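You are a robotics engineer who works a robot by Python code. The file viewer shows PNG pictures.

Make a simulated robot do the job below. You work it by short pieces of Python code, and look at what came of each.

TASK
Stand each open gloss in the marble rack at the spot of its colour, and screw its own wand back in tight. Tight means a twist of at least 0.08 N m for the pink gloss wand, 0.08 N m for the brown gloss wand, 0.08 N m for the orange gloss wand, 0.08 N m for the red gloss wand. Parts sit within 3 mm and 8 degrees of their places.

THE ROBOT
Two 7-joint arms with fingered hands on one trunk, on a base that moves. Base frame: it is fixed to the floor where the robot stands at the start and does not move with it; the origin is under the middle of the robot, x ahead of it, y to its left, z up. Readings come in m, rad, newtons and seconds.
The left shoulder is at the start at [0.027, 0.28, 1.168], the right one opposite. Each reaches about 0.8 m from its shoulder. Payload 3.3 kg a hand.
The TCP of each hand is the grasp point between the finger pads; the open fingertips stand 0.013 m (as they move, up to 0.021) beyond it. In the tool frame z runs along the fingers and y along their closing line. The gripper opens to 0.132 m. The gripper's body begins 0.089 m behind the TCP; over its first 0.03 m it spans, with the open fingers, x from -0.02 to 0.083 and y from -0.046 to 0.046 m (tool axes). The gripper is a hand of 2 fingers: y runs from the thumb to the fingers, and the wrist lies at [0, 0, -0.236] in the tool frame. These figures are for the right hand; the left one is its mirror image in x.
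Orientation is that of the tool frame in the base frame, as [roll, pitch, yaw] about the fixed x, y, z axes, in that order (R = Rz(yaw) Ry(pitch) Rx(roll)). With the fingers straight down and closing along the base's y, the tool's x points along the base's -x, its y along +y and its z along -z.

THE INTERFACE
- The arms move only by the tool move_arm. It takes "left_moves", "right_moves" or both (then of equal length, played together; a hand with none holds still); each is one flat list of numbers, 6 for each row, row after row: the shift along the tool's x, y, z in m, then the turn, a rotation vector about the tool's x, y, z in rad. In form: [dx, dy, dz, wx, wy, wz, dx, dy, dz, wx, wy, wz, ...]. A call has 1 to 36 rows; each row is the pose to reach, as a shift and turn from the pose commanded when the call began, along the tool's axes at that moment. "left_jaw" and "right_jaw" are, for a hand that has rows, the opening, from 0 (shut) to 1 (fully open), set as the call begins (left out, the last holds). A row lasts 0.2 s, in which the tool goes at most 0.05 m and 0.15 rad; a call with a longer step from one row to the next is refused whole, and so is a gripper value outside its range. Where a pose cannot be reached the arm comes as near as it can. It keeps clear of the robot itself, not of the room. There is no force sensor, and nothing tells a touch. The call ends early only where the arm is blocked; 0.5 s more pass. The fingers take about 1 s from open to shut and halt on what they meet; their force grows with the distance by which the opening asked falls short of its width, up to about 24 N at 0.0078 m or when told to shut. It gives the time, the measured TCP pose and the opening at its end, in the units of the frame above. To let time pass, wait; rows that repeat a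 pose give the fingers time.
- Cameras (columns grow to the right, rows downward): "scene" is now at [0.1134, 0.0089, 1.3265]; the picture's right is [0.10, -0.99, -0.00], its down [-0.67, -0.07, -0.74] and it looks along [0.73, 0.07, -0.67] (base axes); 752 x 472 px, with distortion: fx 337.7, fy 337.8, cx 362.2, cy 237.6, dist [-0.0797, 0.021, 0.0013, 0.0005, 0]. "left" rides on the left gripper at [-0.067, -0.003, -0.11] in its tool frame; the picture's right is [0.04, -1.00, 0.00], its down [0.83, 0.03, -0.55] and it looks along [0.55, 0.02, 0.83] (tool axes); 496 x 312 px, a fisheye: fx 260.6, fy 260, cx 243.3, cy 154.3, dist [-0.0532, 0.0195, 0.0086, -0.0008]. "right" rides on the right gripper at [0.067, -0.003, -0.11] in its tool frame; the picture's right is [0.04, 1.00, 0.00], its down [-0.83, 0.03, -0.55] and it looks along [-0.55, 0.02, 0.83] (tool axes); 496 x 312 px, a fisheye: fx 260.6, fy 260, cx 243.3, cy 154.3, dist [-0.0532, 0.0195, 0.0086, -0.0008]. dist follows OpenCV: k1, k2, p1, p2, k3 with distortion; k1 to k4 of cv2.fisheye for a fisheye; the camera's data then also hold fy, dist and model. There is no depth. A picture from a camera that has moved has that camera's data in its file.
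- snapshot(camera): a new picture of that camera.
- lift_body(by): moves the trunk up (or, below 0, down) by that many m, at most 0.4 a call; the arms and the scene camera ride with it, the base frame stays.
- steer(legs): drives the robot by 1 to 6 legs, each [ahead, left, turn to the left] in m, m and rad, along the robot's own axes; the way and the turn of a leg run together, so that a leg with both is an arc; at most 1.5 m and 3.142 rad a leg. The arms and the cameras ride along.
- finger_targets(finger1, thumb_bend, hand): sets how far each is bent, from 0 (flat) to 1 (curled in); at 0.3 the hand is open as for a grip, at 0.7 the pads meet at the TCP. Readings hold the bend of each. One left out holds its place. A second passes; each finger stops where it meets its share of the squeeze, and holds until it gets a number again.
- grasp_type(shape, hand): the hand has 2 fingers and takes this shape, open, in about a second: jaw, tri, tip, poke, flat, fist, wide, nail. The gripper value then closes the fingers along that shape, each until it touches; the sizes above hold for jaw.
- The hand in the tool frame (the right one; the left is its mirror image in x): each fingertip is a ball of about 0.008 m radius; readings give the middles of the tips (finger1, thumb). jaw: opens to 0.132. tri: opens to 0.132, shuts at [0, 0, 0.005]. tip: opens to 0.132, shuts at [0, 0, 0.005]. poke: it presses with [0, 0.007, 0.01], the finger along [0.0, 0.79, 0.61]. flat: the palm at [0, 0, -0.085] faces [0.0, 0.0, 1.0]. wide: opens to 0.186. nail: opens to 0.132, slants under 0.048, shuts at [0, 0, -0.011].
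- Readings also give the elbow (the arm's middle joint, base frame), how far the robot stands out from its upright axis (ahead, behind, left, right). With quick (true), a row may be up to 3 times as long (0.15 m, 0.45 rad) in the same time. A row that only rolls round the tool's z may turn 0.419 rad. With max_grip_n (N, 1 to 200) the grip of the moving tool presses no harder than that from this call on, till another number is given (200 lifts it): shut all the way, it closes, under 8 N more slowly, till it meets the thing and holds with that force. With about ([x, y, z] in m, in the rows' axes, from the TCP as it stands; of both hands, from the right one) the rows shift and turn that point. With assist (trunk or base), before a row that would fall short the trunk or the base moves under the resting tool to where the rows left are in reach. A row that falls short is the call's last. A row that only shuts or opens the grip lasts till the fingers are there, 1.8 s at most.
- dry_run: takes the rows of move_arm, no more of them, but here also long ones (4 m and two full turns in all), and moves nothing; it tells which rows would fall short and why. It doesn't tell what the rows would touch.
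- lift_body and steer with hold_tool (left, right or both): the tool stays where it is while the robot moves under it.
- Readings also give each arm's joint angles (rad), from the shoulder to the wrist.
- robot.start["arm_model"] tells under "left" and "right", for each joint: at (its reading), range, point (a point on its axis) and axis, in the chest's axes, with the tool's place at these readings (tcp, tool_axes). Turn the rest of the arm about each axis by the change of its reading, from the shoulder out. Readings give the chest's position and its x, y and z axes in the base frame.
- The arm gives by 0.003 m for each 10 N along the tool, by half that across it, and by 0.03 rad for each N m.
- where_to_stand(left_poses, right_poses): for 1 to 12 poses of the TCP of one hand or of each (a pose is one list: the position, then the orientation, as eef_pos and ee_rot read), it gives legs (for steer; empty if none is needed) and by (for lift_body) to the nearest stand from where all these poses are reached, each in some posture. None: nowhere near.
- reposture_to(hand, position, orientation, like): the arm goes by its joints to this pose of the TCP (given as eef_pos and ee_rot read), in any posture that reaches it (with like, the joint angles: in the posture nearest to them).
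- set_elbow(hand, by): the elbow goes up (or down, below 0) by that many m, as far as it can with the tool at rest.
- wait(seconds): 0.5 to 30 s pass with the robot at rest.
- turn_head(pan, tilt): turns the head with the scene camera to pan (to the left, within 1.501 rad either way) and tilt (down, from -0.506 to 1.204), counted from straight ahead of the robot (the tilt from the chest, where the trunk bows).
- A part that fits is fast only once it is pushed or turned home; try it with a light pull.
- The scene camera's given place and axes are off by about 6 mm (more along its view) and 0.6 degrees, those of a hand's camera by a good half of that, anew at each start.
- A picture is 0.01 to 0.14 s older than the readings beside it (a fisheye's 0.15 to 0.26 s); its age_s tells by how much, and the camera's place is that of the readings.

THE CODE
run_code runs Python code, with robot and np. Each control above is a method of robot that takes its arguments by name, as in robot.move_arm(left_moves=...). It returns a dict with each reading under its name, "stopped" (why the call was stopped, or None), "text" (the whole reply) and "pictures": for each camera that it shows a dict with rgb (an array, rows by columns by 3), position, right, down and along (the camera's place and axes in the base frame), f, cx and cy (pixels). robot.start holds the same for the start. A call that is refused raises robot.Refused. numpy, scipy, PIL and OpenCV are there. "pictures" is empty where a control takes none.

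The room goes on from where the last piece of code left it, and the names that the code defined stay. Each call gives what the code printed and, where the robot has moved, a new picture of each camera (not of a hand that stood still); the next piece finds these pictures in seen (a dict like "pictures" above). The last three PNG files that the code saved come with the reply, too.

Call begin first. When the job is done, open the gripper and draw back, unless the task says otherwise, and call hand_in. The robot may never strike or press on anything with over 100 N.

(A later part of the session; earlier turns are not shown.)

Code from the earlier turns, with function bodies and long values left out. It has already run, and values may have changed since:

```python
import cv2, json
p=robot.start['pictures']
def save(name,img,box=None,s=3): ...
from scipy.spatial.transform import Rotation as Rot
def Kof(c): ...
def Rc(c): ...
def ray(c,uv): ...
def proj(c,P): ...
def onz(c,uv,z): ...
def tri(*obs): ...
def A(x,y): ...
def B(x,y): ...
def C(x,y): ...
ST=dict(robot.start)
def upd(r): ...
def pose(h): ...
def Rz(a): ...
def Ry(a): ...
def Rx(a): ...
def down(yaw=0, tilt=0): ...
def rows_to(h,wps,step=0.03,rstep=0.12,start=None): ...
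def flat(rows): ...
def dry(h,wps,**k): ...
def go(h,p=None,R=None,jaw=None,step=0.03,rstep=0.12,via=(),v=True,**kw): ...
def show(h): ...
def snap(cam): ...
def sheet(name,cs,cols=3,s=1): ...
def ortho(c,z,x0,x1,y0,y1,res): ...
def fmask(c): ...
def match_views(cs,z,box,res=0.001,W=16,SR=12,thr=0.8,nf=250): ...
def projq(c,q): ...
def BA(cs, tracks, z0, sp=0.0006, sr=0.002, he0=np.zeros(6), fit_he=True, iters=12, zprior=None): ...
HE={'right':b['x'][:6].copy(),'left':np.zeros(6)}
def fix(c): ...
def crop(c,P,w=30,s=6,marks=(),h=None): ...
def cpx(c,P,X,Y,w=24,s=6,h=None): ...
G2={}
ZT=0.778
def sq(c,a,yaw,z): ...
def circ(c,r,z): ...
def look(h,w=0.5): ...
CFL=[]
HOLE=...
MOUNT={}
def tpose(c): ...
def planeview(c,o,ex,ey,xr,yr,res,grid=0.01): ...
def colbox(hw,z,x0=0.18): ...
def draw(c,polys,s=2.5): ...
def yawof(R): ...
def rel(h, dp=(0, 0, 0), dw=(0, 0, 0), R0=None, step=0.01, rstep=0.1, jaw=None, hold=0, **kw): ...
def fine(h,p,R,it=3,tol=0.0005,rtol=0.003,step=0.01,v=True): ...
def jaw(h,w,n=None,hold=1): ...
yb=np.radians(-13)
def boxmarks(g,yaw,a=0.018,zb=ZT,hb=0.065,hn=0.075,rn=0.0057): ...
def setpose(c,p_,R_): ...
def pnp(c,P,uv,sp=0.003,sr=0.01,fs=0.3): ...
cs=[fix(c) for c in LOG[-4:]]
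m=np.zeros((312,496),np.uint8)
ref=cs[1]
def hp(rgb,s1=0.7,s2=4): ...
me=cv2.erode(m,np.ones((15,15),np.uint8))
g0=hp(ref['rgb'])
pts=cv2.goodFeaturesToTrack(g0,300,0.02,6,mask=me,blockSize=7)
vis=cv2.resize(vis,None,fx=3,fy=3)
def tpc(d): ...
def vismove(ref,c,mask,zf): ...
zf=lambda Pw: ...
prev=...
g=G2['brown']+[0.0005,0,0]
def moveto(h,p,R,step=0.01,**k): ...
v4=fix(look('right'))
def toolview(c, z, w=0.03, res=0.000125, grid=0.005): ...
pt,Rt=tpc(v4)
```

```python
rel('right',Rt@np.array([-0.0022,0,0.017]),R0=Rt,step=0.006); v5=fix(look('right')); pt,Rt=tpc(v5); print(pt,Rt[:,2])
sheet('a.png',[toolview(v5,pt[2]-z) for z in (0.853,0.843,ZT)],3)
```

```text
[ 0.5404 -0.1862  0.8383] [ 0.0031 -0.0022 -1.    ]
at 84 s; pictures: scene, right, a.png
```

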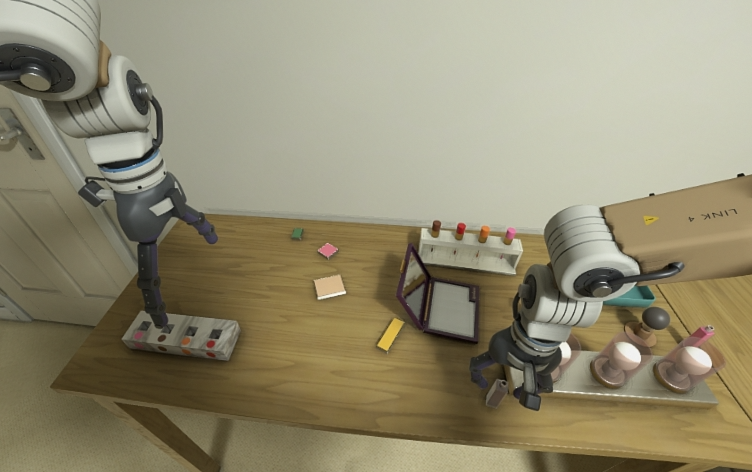

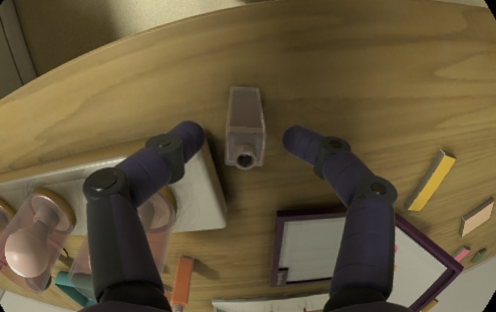

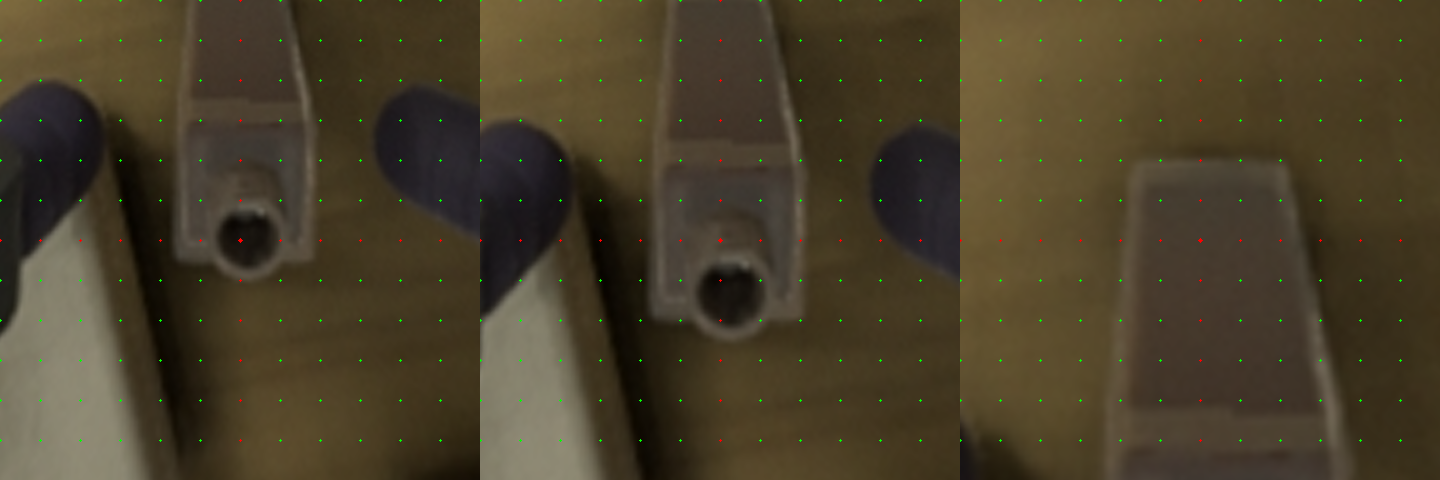

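```python
rel('right',Rt@np.array([0,0.0007,0]),R0=Rt)
jaw('right',0,6); v6=fix(look('right'))
jaw('right',0,12); v7=fix(look('right'))
rel('right',[0,0,0.03],step=0.008); v8=fix(look('right'))
zt=-0.0047
sheet('a.png',[toolview(c,z) for c in (v6,v7,v8) for z in (zt-0.01,zt,zt+0.065)],3)
```

```text
width 0.0179 [[0.001, 0.0162, 0.0036], [-0.0005, -0.0148, 0.0036]]
width 0.0153 [[0.0001, 0.0161, 0.0051], [0.0001, -0.0135, 0.0043]]
at 90 s; pictures: scene, right, a.png
```

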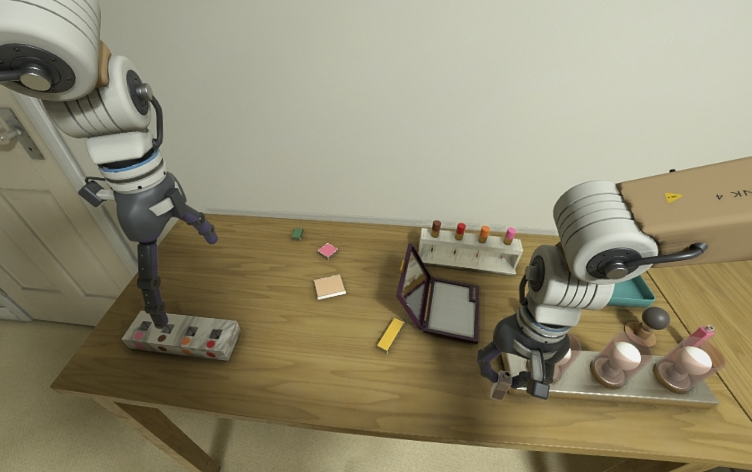

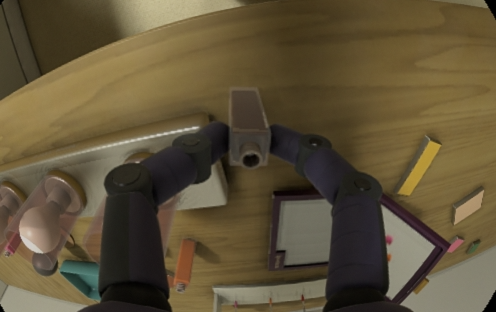

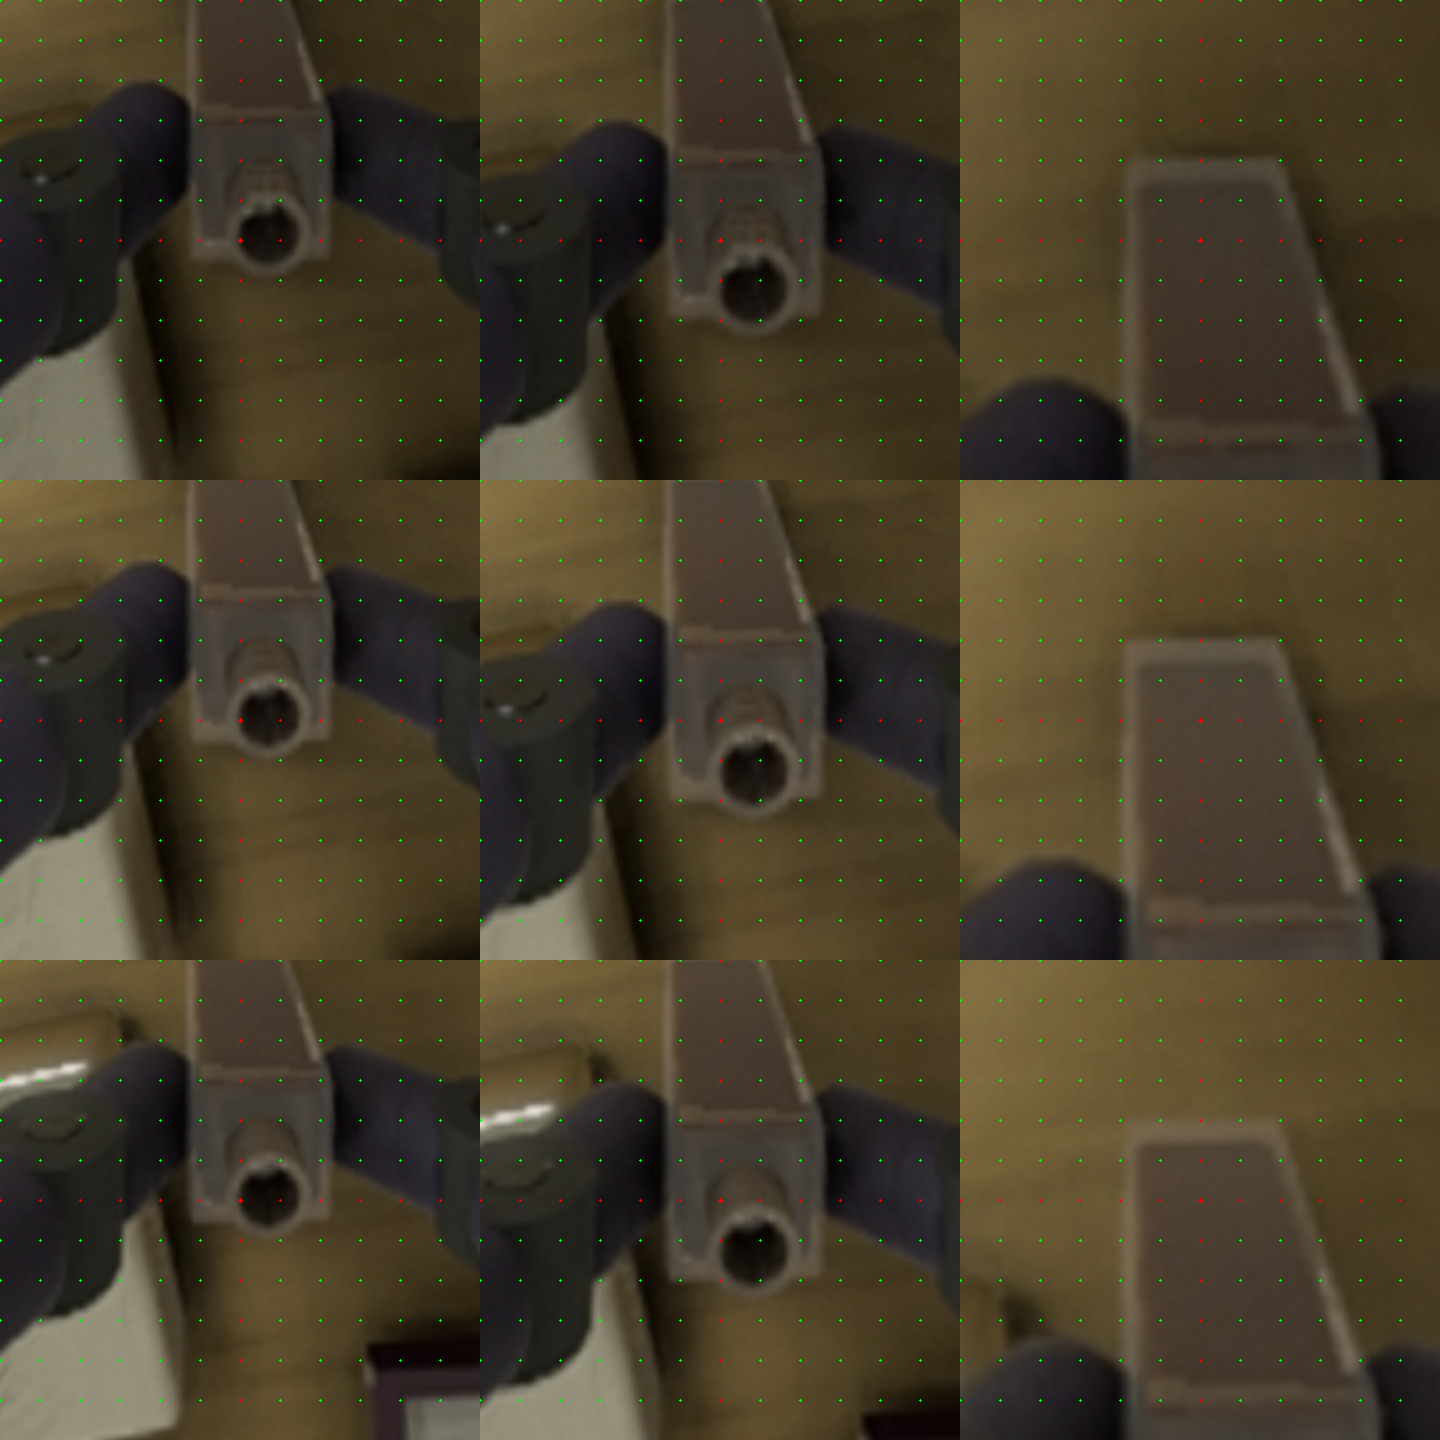

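```python
go('right',[0.54,-0.186,1.0],down(yb),step=0.02)
go('right',[0.58,-0.12,1.02],down(np.pi/2),step=0.02,rstep=0.1)
from scipy.ndimage import map_coordinates
def seg(a,b,n,m=0.12):
    a=np.array(a,float);b=np.array(b,float);t=np.linspace(m,1-m,n)[:,None]
    return a+(b-a)*t,np.tile((b-a)/np.linalg.norm(b-a),(n,1))
def ring(c,r,n,a0=0,a1=2*np.pi):
    t=np.linspace(a0,a1,n,endpoint=False);return np.array(c)+r*np.stack([np.cos(t),np.sin(t),0*t],1),np.stack([-np.sin(t),np.cos(t),0*t],1)
def cat(L): return np.vstack([l[0] for l in L]),np.vstack([l[1] for l in L])
def findedges(c,Pw,Tw,k,mask=None,gmin=4,pr=None):
    pr=pr or (lambda P:proj(c,P))
    u=pr(Pw);t=pr(Pw+Tw*1e-4)-u;t/=np.linalg.norm(t,axis=1)[:,None];n=np.stack([-t[:,1],t[:,0]],1)
    s=np.arange(-k-0.5,k+0.51,0.25)
    if 'f32' not in c: c['f32']=(c['rgb'].astype(np.float32)/255)**1.0*255
    im=c['f32'];prof=0
    for o in(-0.7,0,0.7):
        q=u[:,None]+n[:,None]*s[None,:,None]+t[:,None]*o
        prof=prof+cv2.remap(im,q[...,0].astype(np.float32),q[...,1].astype(np.float32),cv2.INTER_CUBIC)/3
    g=np.linalg.norm(prof[:,4:]-prof[:,:-4],axis=2);ss=s[2:-2]
    gw=g*np.exp(-0.5*(ss/(k*0.9))**2);i=gw.argmax(1);N=np.arange(len(u))
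    for _ in range(6):
        i2=np.clip(i,1,len(ss)-2); i=i2+np.stack([g[N,i2-1],g[N,i2],g[N,i2+1]],1).argmax(1)-1
    ok=(i>0)&(i<len(ss)-1);i=np.clip(i,1,len(ss)-2)
    a,b,d=g[N,i-1],g[N,i],g[N,i+1];off=ss[i]+0.25*np.clip(0.5*(a-d)/(a-2*b+d-1e-9),-1,1)
    H,W=im.shape[:2];ok&=(b>gmin)&(u[:,0]>4)&(u[:,0]<W-5)&(u[:,1]>4)&(u[:,1]<H-5)
    if mask is not None: ok&=mask[np.clip(u[:,1],0,H-1).astype(int),np.clip(u[:,0],0,W-1).astype(int)]>0
    return u+n*off[:,None],n,ok,b
ZR=0.815
RX0,RX1,RY0,RY1=0.5656,0.6330,0.2970,0.5064
def rackmodel(skip=()):
    L=[]
    for n,h in HOLE.items():
        if n not in skip:
            q=sq(h,0.0204,0,ZR); L+=[seg(q[i],q[i+1],7,0.18) for i in range(4)]
        L.append(ring([0.5772,h[1],ZR],0.008,20))
    q=np.array([[RX0,RY0,ZR],[RX1,RY0,ZR],[RX1,RY1,ZR],[RX0,RY1,ZR],[RX0,RY0,ZR]])
    L+=[seg(q[i],q[i+1],n,0.06) for i,n in enumerate((14,30,14,30))]
    return cat(L)
def locate(c,model,mask=None,ks=(6,4,2.5,1.5,1.5),sp=0.002,sr=0.003,v=True):
    Pw,Tw=model;p0=np.array(c['position']);R0=Rc(c);x=np.zeros(6);d=c
    for k in ks:
        q,n,ok,b=findedges(d,Pw,Tw,k,mask)
        def f(x):
            R=R0@Rot.from_rotvec(x[3:]).as_matrix()
            return (((proj(setpose(c,p0+x[:3],R),Pw[ok])-q[ok])*n[ok]).sum(1))
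        w=np.ones(ok.sum())
        for it in range(4):
            r=f(x);w=1/(1+(r/(0.2*k))**2)/0.5**2 if it or k<3 else w/0.5**2
            J=np.stack([(f(x+np.eye(6)[j]*1e-6)-r)/1e-6 for j in range(6)],1);Wp=1/np.array([sp]*3+[sr]*3)**2
            x=x-np.linalg.solve(J.T@(J*w[:,None])+np.diag(Wp),J.T@(w*r)+Wp*x)
        d=setpose(c,p0+x[:3],R0@Rot.from_rotvec(x[3:]).as_matrix())
    r=f(x)
    if v: print('locate: n',ok.sum(),'med',np.median(abs(r)).round(2),'corr',x*1000)
    d['edges']=q[ok][abs(r)<0.6]
    return d
for i in (0,1,5,7,8): d=locate(CFL[i],rackmodel())
def show_edges(d,P,w=120,h=60,s=5,marks=()):
    im=crop(d,P,w,s,marks,h=h);uv=proj(d,P) if len(P)==3 else P;x0,y0=int(round(uv[0]))-w,int(round(uv[1]))-h
    for q in d.get('edges',[]): cv2.circle(im,(int(round((q[0]-x0+0.5)*s-0.5)),int(round((q[1]-y0+0.5)*s-0.5))),1,(255,255,0),-1)
    return im
def rackmarks(): return [sq(h,0.0204,0,ZR) for h in HOLE.values()]+[circ([0.5772,h[1]],0.008,ZR) for h in HOLE.values()]
save('a.png',show_edges(d,np.array([0.6,0.4,ZR]),135,60,5,rackmarks()),None,1)
```

```text
right p [ 0.5371 -0.1866  1.0004] z [ 0.0035  0.0018 -1.    ] yaw -0.234 w 0.0119 q [2.189, 0.387, -2.023, 1.965, -1.168, 0.422, 1.77] t 91.6
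right p [ 0.5807 -0.1206  1.0202] z [ 0.0016 -0.006  -1.    ] yaw 1.576 w 0.0 q [2.295, 0.065, -2.222, 1.644, -0.93, 0.653, -0.014] t 96.9
locate: n 280 med 0.17 corr [ 0.3009  0.184  -0.0879 -0.3454  0.8511  2.177 ]
locate: n 280 med 0.17 corr [ 0.1293 -0.377  -0.267  -0.3195 -0.8898  1.0281]
locate: n 280 med 0.18 corr [-0.0947 -0.178  -0.3964  0.0211 -0.438   1.2958]
locate: n 277 med 0.15 corr [ 0.1507  0.0102 -0.2812  1.2714 -0.3048  1.053 ]
locate: n 278 med 0.2 corr [-0.2295 -0.1706 -0.1564  0.0281 -0.3696  1.3561]
at 97 s; pictures: scene, right, a.png
```

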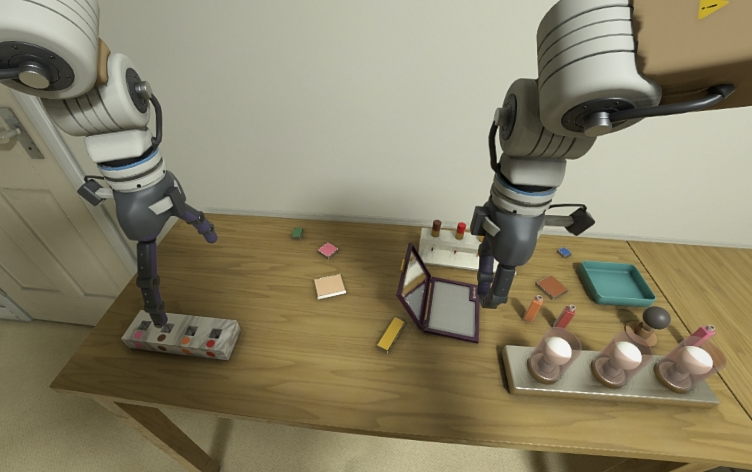

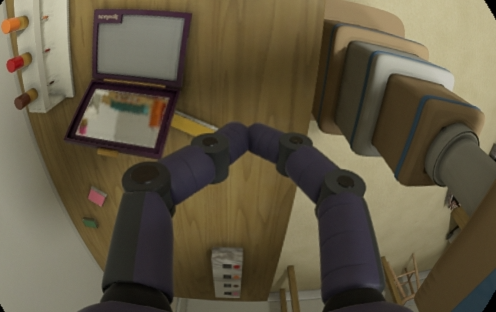

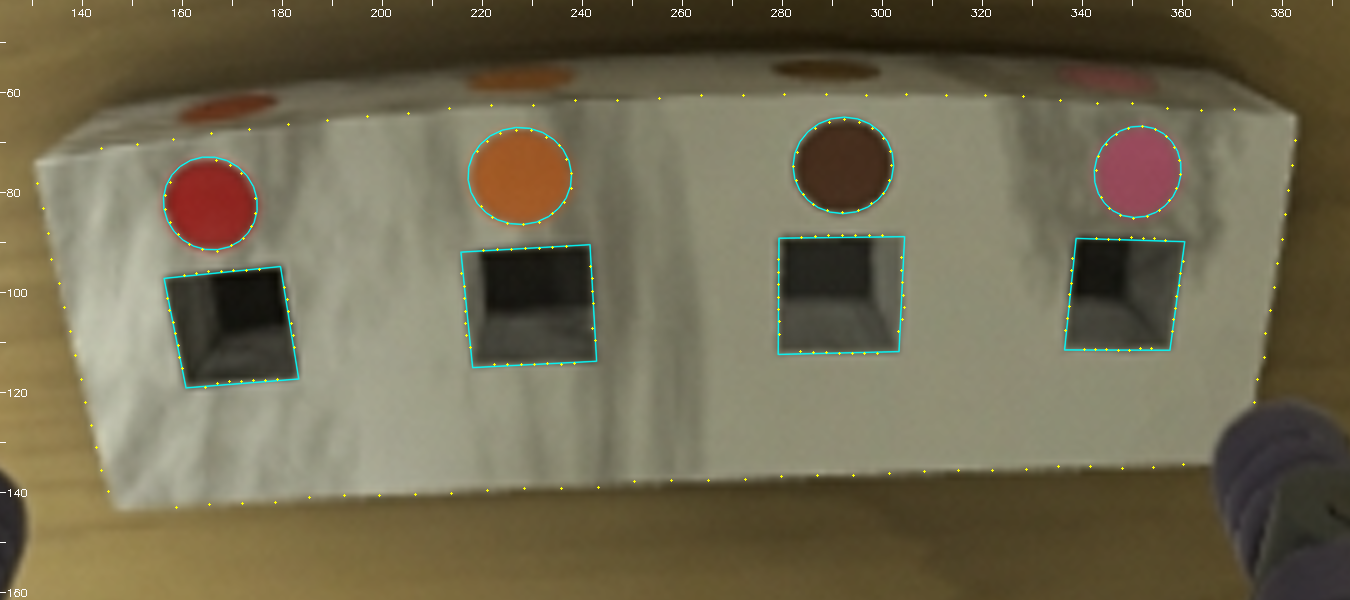

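```python
r=upd(robot.turn_head(pan=-0.3,tilt=1.2)); s1=snap('scene')
save('a.png',s1['rgb'],None,2)
c=snap('left'); save('b.png',c['rgb'],None,3)
```

```text
at 98 s; pictures: scene, a.png, b.png
```

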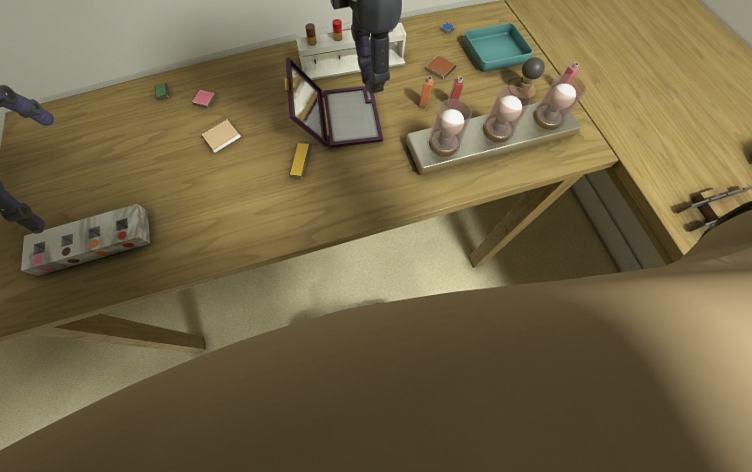

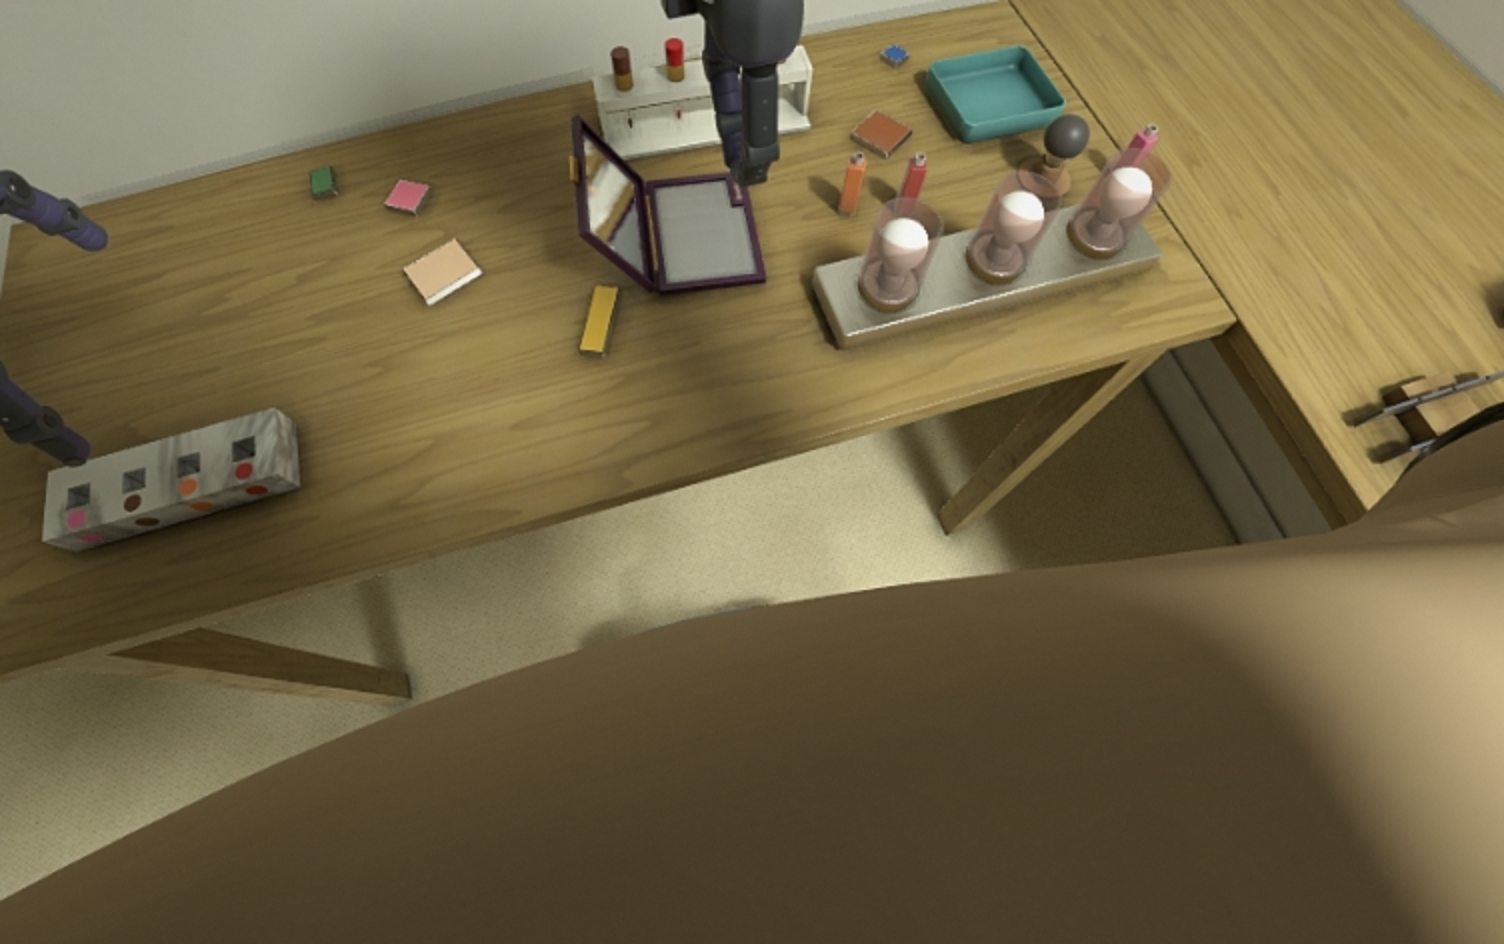

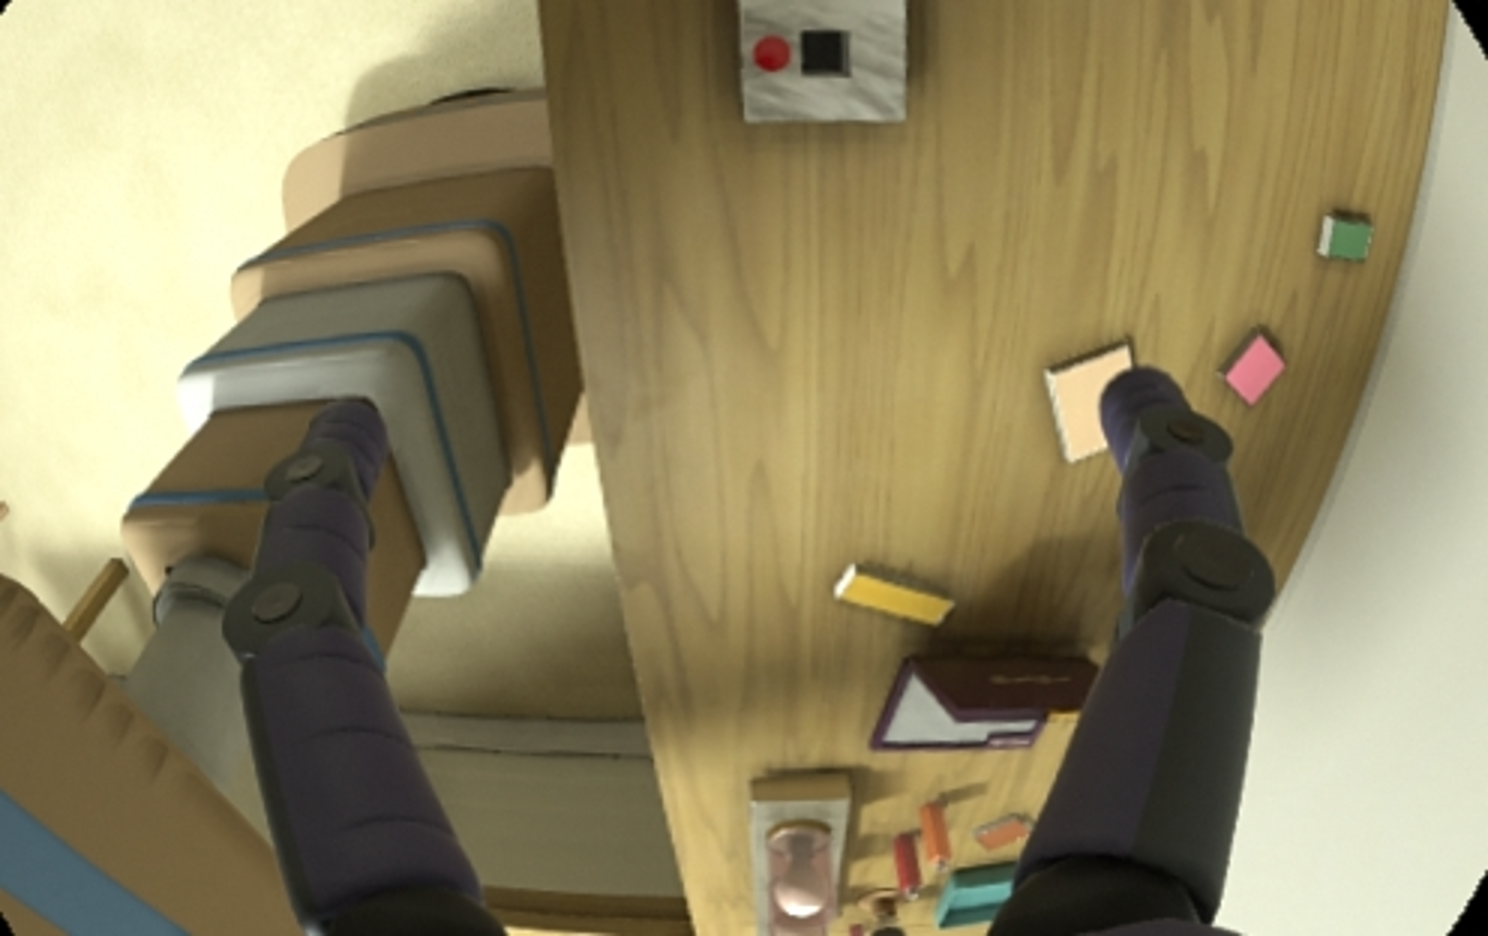

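```python
go('right',[0.50,-0.25,1.02],down(0),jaw=1.0)
print(dry('right',[([0.38,-0.28,0.98],down(0,-0.45))]))
go('right',[0.38,-0.28,0.98],down(0,-0.45)); f1=fix(look('right')); save('a.png',f1['rgb'],None,3)
```

```text
right p [ 0.4989 -0.25    1.0188] z [ 0.002   0.0036 -1.    ] yaw -0.001 w 0.1315 q [2.358, 0.609, -2.114, 2.206, -1.148, 0.45, 1.524] t 102.0
every row is in reach
right fingertips at the last pose, as now bent (base frame): [[0.378, -0.207, 0.976], [0.378, -0.355, 0.975]]
right p [ 0.3803 -0.2794  0.9799] z [-0.4386  0.0019 -0.8987] yaw 0.000 w 0.1315 q [2.217, 0.703, -2.201, 2.299, -1.159, 0.67, 1.48] t 103.5
at 104 s; pictures: scene, right, a.png
```

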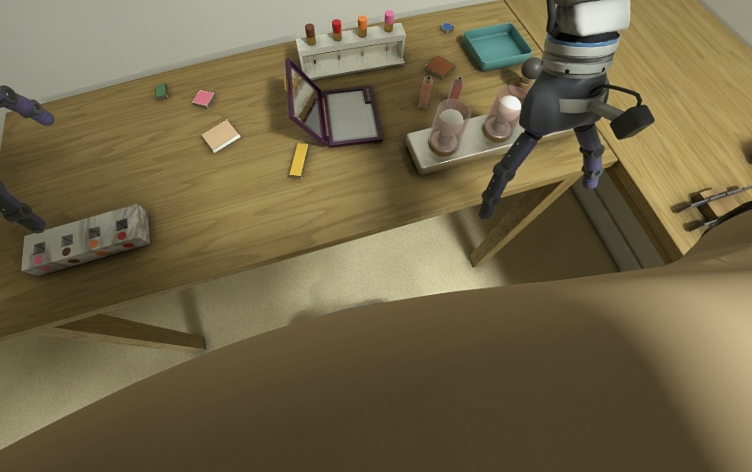

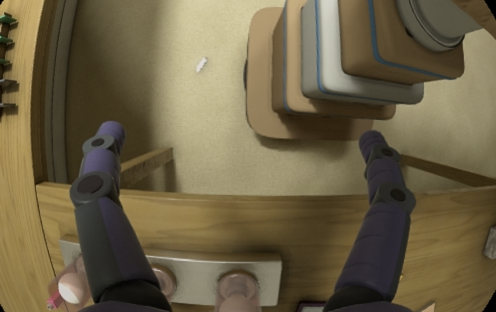

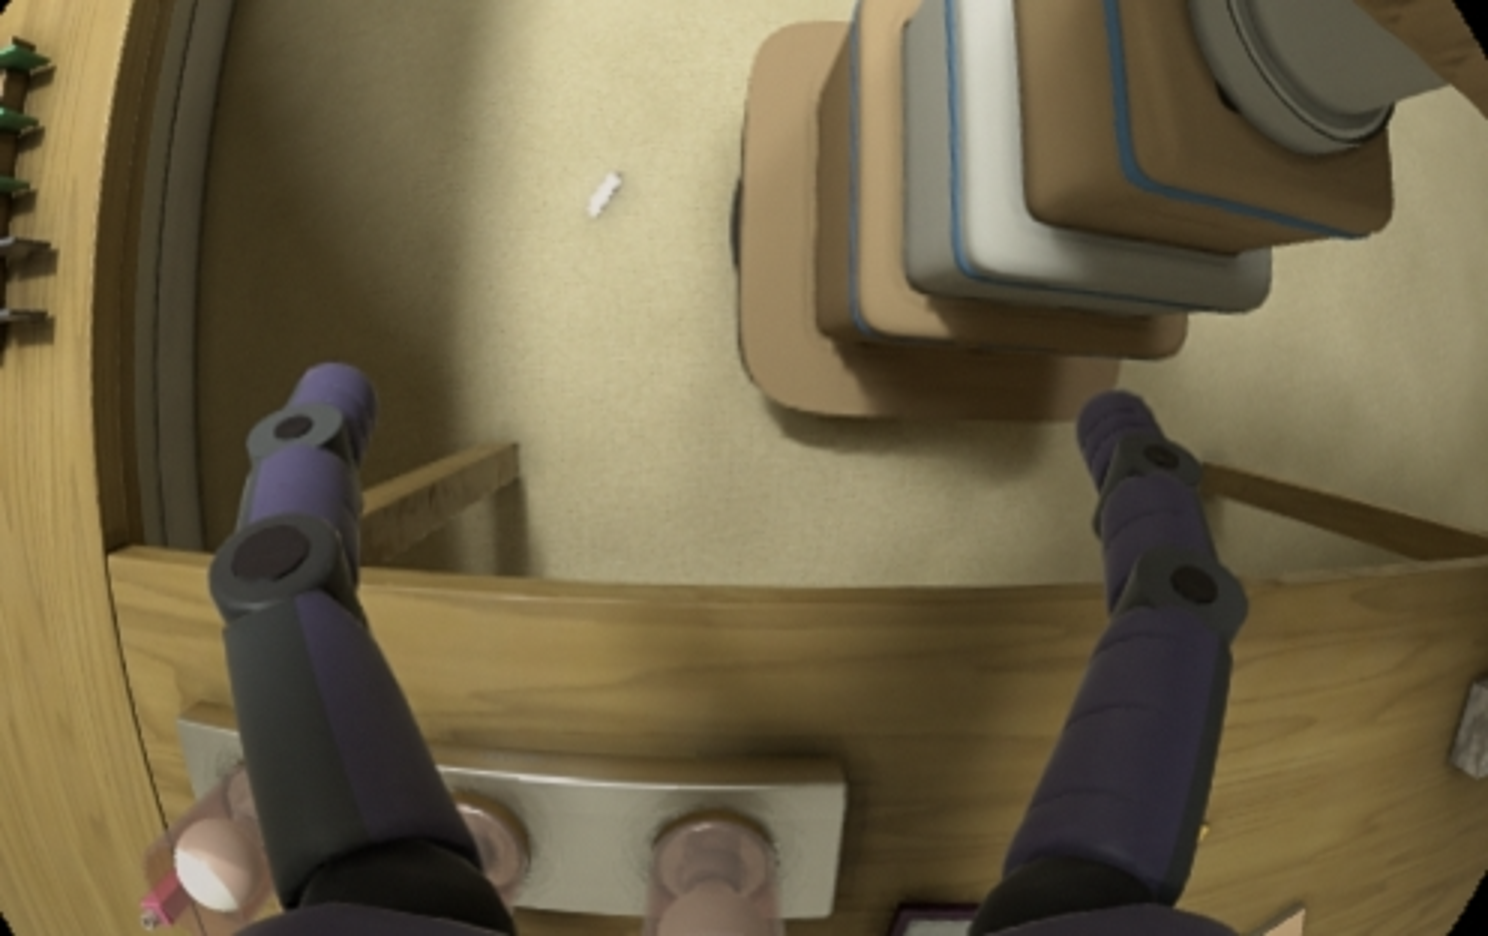

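```python
FG=onz(f1,C(604,194),0.018); print(FG,onz(f1,C(592,213),0.018),onz(f1,C(617,175),0.018))
for z in (0.10,0.05,0.02,0.012):
  for h in ('right','left'):
    r=robot.where_to_stand(**{h+'_poses':[[FG[0],FG[1],z,np.pi,0,np.pi]]}); print(z,h,r['text'])
print(ST['trunk travel left (down, up)'],ST['chest position'],ST['robot x, y, heading'])
save('a.png',crop(f1,FG,20,16),None,1)
```

```text
[ 0.1301 -0.4453  0.018 ] [ 0.1583 -0.4613  0.018 ] [ 0.1016 -0.4279  0.018 ]
0.1 right legs: [[-0.075, -0.075, 0.0]]
by: -0.4
0.1 left legs: [[-0.375, -0.3, 0.0], [0.0, 0.0, -1.571]]
by: -0.4
0.05 right legs: [[-0.075, -0.075, 0.0]]
by: -0.4
0.05 left legs: [[-0.375, -0.3, 0.0], [0.0, 0.0, -1.571]]
by: -0.4
0.02 right legs: None
by: None
0.02 left legs: None
by: None
0.012 right legs: None
by: None
0.012 left legs: None
by: None
[-0.498, 0.263] [0.187, -0.0001, 1.2152] [0.1794, -0.0017, -0.0]
at 104 s; pictures: scene, a.png
```

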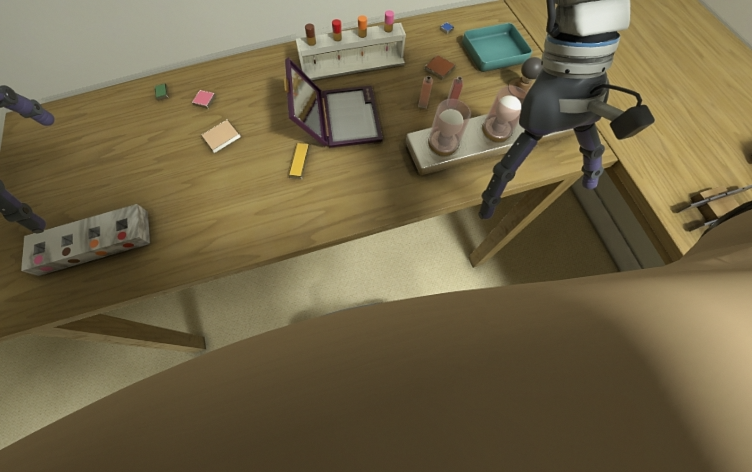

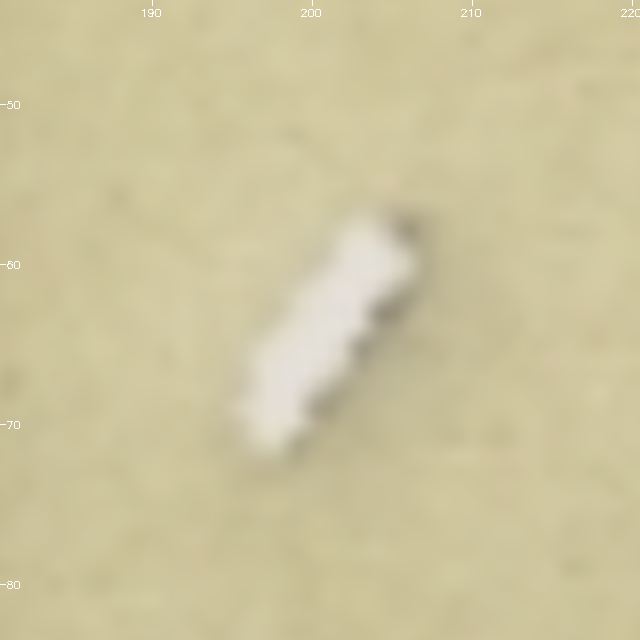

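```python
L0=p['left']
for uv in [(165,268),(152,265),(270,266),(170,250),(62,275),(38,213),(22,117)]: print(uv,onz(L0,uv,0))
sheet('a.png',[crop(c,np.array([245,180]),150,2,h=110) for c in (v5,v6,v7,v8)],2)
d=np.abs(v7['rgb'].astype(int)-v6['rgb']).astype(np.uint8); d2=np.abs(v8['rgb'].astype(int)-v7['rgb']).astype(np.uint8)
sheet('b.png',[hp(c['rgb'])[70:290,95:395,None].repeat(3,2) for c in (v6,v7)]+[np.dstack([hp(v6['rgb']),hp(v7['rgb']),hp(v7['rgb'])])[70:290,95:395],np.dstack([hp(v7['rgb']),hp(v8['rgb']),hp(v8['rgb'])])[70:290,95:395]],2,2.5)
```

```text
(165, 268) [-1.4164  0.9536  0.    ]
(152, 265) [-1.3825  1.0685  0.    ]
(270, 266) [-1.3588  0.0409  0.    ]
(170, 250) [-1.1212  0.8277  0.    ]
(62, 275) [-1.9945  2.5973  0.    ]
(38, 213) [-0.8037  2.0954  0.    ]
(22, 117) [0.1128 1.6594 0.    ]
at 104 s; pictures: a.png, b.png
```

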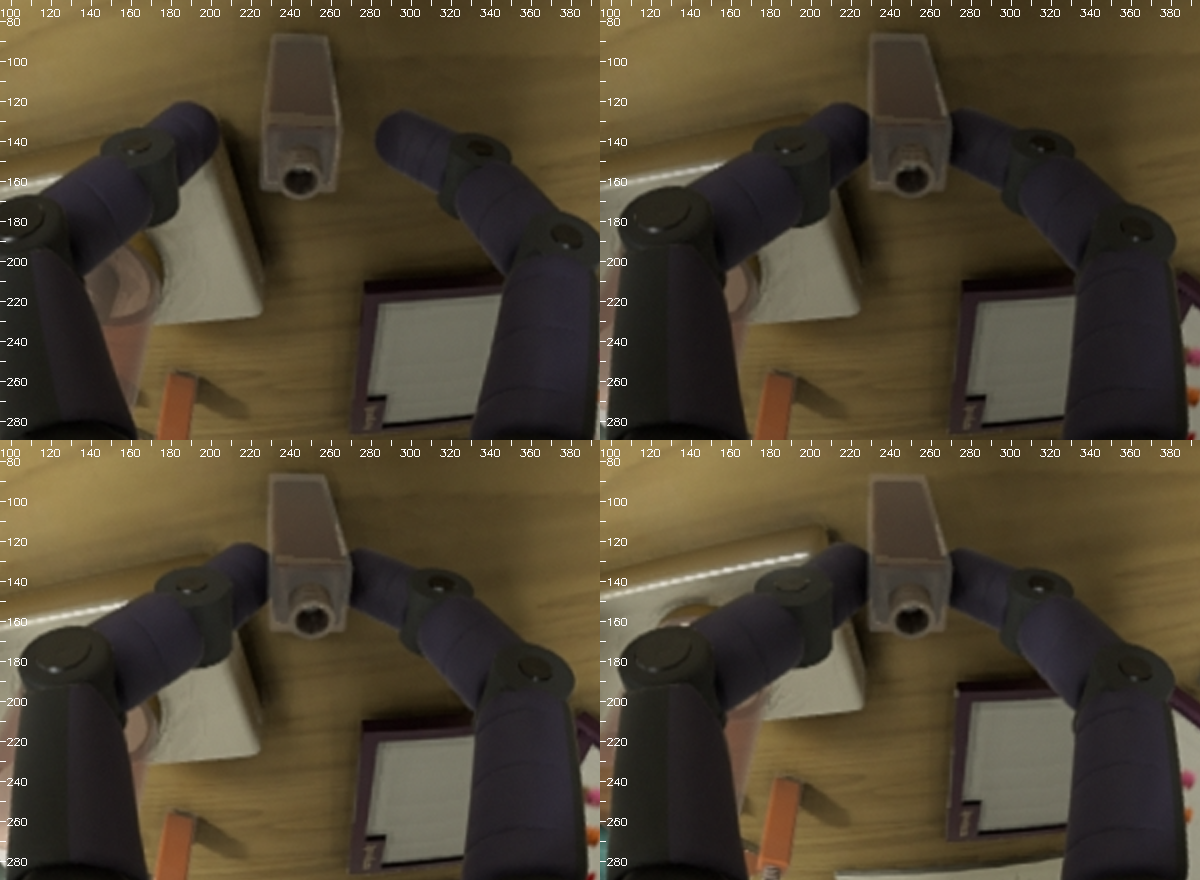

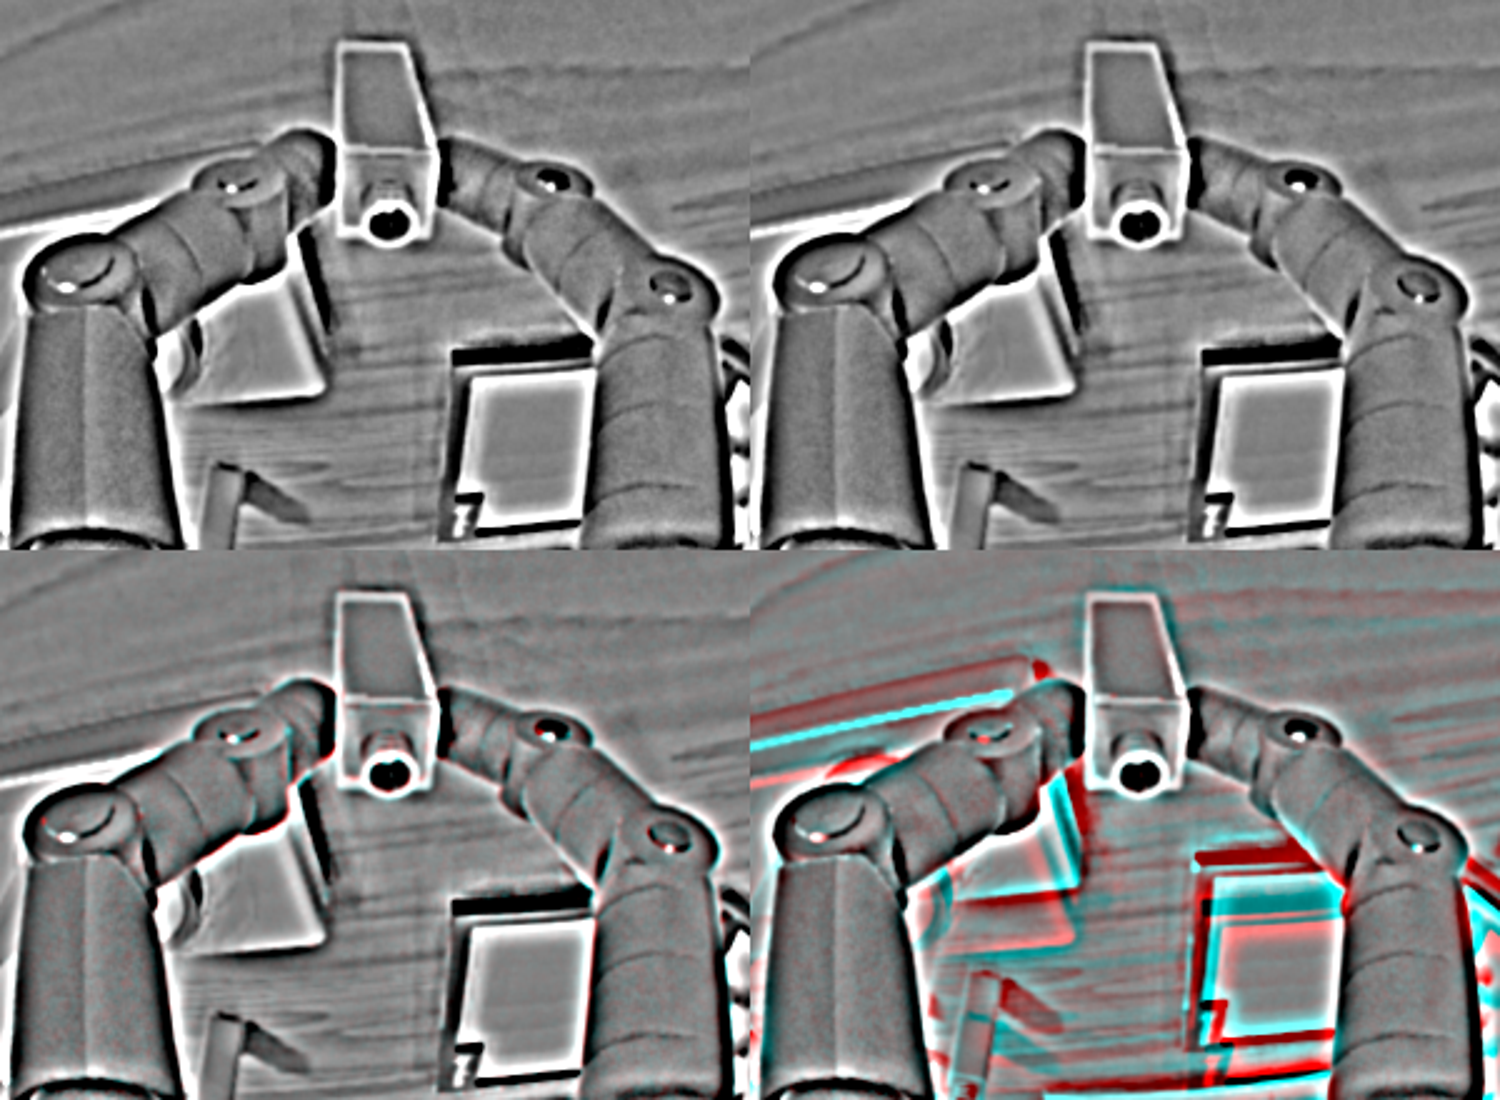

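```python
go('right',[0.52,-0.25,1.02],down(0))
upd(robot.turn_head(pan=-0.5,tilt=0.9))
r=upd(robot.steer(legs=[[-0.48,0,0]])); print(ST['robot x, y, heading'],ST['stands out'])
r=upd(robot.lift_body(by=-0.3)); print(r['text'])
```

```text
right p [ 0.5197 -0.2512  1.0186] z [-0.004  -0.0046 -1.    ] yaw -0.002 w 0.1315 q [2.335, 0.565, -2.147, 2.1, -1.15, 0.463, 1.452] t 105.5
[-0.3069, -0.0004, 0.0] [0.468, 0.285, 0.492, 0.489]
time_s: 114.0
left_eef_pos: [0.0785, 0.2794, 0.7387]
left_ee_rot: [-3.139, -0.009, -1.567]
left_gripper_width: 0.1319
left_shape: jaw
left_bend: [0.3, 0.3]
left_fingertips: [[0.0004, 0.0745, 0.0052], [-0.0001, -0.0751, 0.0052]]
left_joint angles: [2.377, 0.717, -1.876, 2.042, -1.456, 0.454, -0.286]
left_elbow: [-0.0453, 0.4525, 1.0473]
right_eef_pos: [0.0392, -0.2508, 0.7185]
right_ee_rot: [-3.137, -0.005, 3.141]
right_gripper_width: 0.1315
right_shape: jaw
right_bend: [0.3, 0.3]
right_fingertips: [[0.0006, 0.0726, 0.0052], [-0.0003, -0.0749, 0.0052]]
right_joint angles: [2.272, 0.696, -1.728, 2.255, -1.461, 0.414, 1.552]
right_elbow: [-0.0301, -0.443, 1.0345]
trunk travel left (down, up): [-0.199, 0.562]
robot x, y, heading: [-0.3064, -0.0004, 0.0]
stands out: [0.467, 0.285, 0.519, 0.509]
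chest position: [-0.2597, 0.0001, 0.9188]
chest axes: [[0.9815, 0.0, -0.1917], [0.0, 1.0, -0.0001], [0.1917, 0.0001, 0.9815]]
head pan, tilt: [-0.501, 0.899]
at 114 s; pictures: scene, right, left
```

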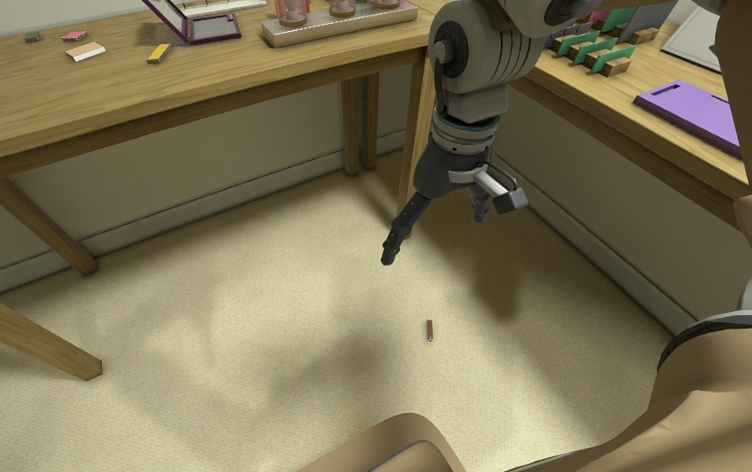

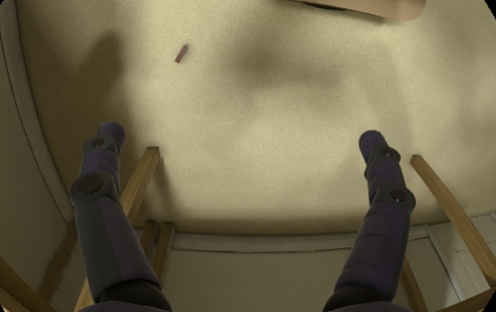

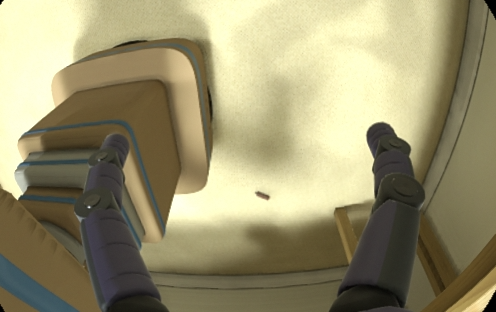

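```python
r=upd(robot.lift_body(by=-0.195)); print(r['text'])
f2=fix(look('right'))
for pp in ([0.13,-0.445,0.2],[0.13,-0.445,0.014]):
    print(dry('right',[(pp,down(-0.53))]))
r=robot.where_to_stand(right_poses=[[0.13,-0.445,0.012]+list(Rot.from_matrix(down(-0.53)).as_euler('xyz'))]); print(r['text'])
```

```text
time_s: 117.0
left_eef_pos: [0.0779, 0.2797, 0.5438]
left_ee_rot: [-3.141, -0.009, -1.567]
left_gripper_width: 0.1319
left_shape: jaw
left_bend: [0.3, 0.3]
left_fingertips: [[0.0004, 0.0745, 0.0052], [-0.0001, -0.0751, 0.0052]]
left_joint angles: [2.69, 0.799, -1.798, 2.281, -1.461, 0.524, -0.106]
left_elbow: [-0.0182, 0.4729, 0.8438]
right_eef_pos: [0.0378, -0.2501, 0.5257]
right_ee_rot: [-3.137, -0.003, 3.141]
right_gripper_width: 0.1315
right_shape: jaw
right_bend: [0.3, 0.3]
right_fingertips: [[0.0006, 0.0726, 0.0052], [-0.0003, -0.0749, 0.0052]]
right_joint angles: [2.553, 0.745, -1.592, 2.492, -1.459, 0.511, 1.773]
right_elbow: [0.004, -0.4548, 0.8297]
trunk travel left (down, up): [-0.004, 0.757]
robot x, y, heading: [-0.3064, -0.0004, 0.0]
stands out: [0.466, 0.285, 0.535, 0.517]
chest position: [-0.2098, -0.0005, 0.7196]
chest axes: [[0.9022, 0.0, -0.4312], [0.0, 1.0, -0.0001], [0.4312, 0.0001, 0.9022]]
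head pan, tilt: [-0.501, 0.899]
every row is in reach
right fingertips at the last pose, as now bent (base frame): [[0.166, -0.381, 0.193], [0.091, -0.509, 0.193]]
right hand would fall short: row 12 (row 12: joint 3 at its end (1 is at the shoulder); short by 0.031 m and 0.035 rad; no clear posture reaches the last pose from here; it does with the base 0.2 m ahead and 0.0 to the left; with assist the robot looks for a place from which the rows are in reach)
right fingertips at the last pose, as now bent (base frame): [[0.166, -0.38, 0.007], [0.091, -0.508, 0.007]]
legs: [[0.3, -0.075, 0.0]]
by: 0.0
at 117 s; pictures: scene, right, left
```

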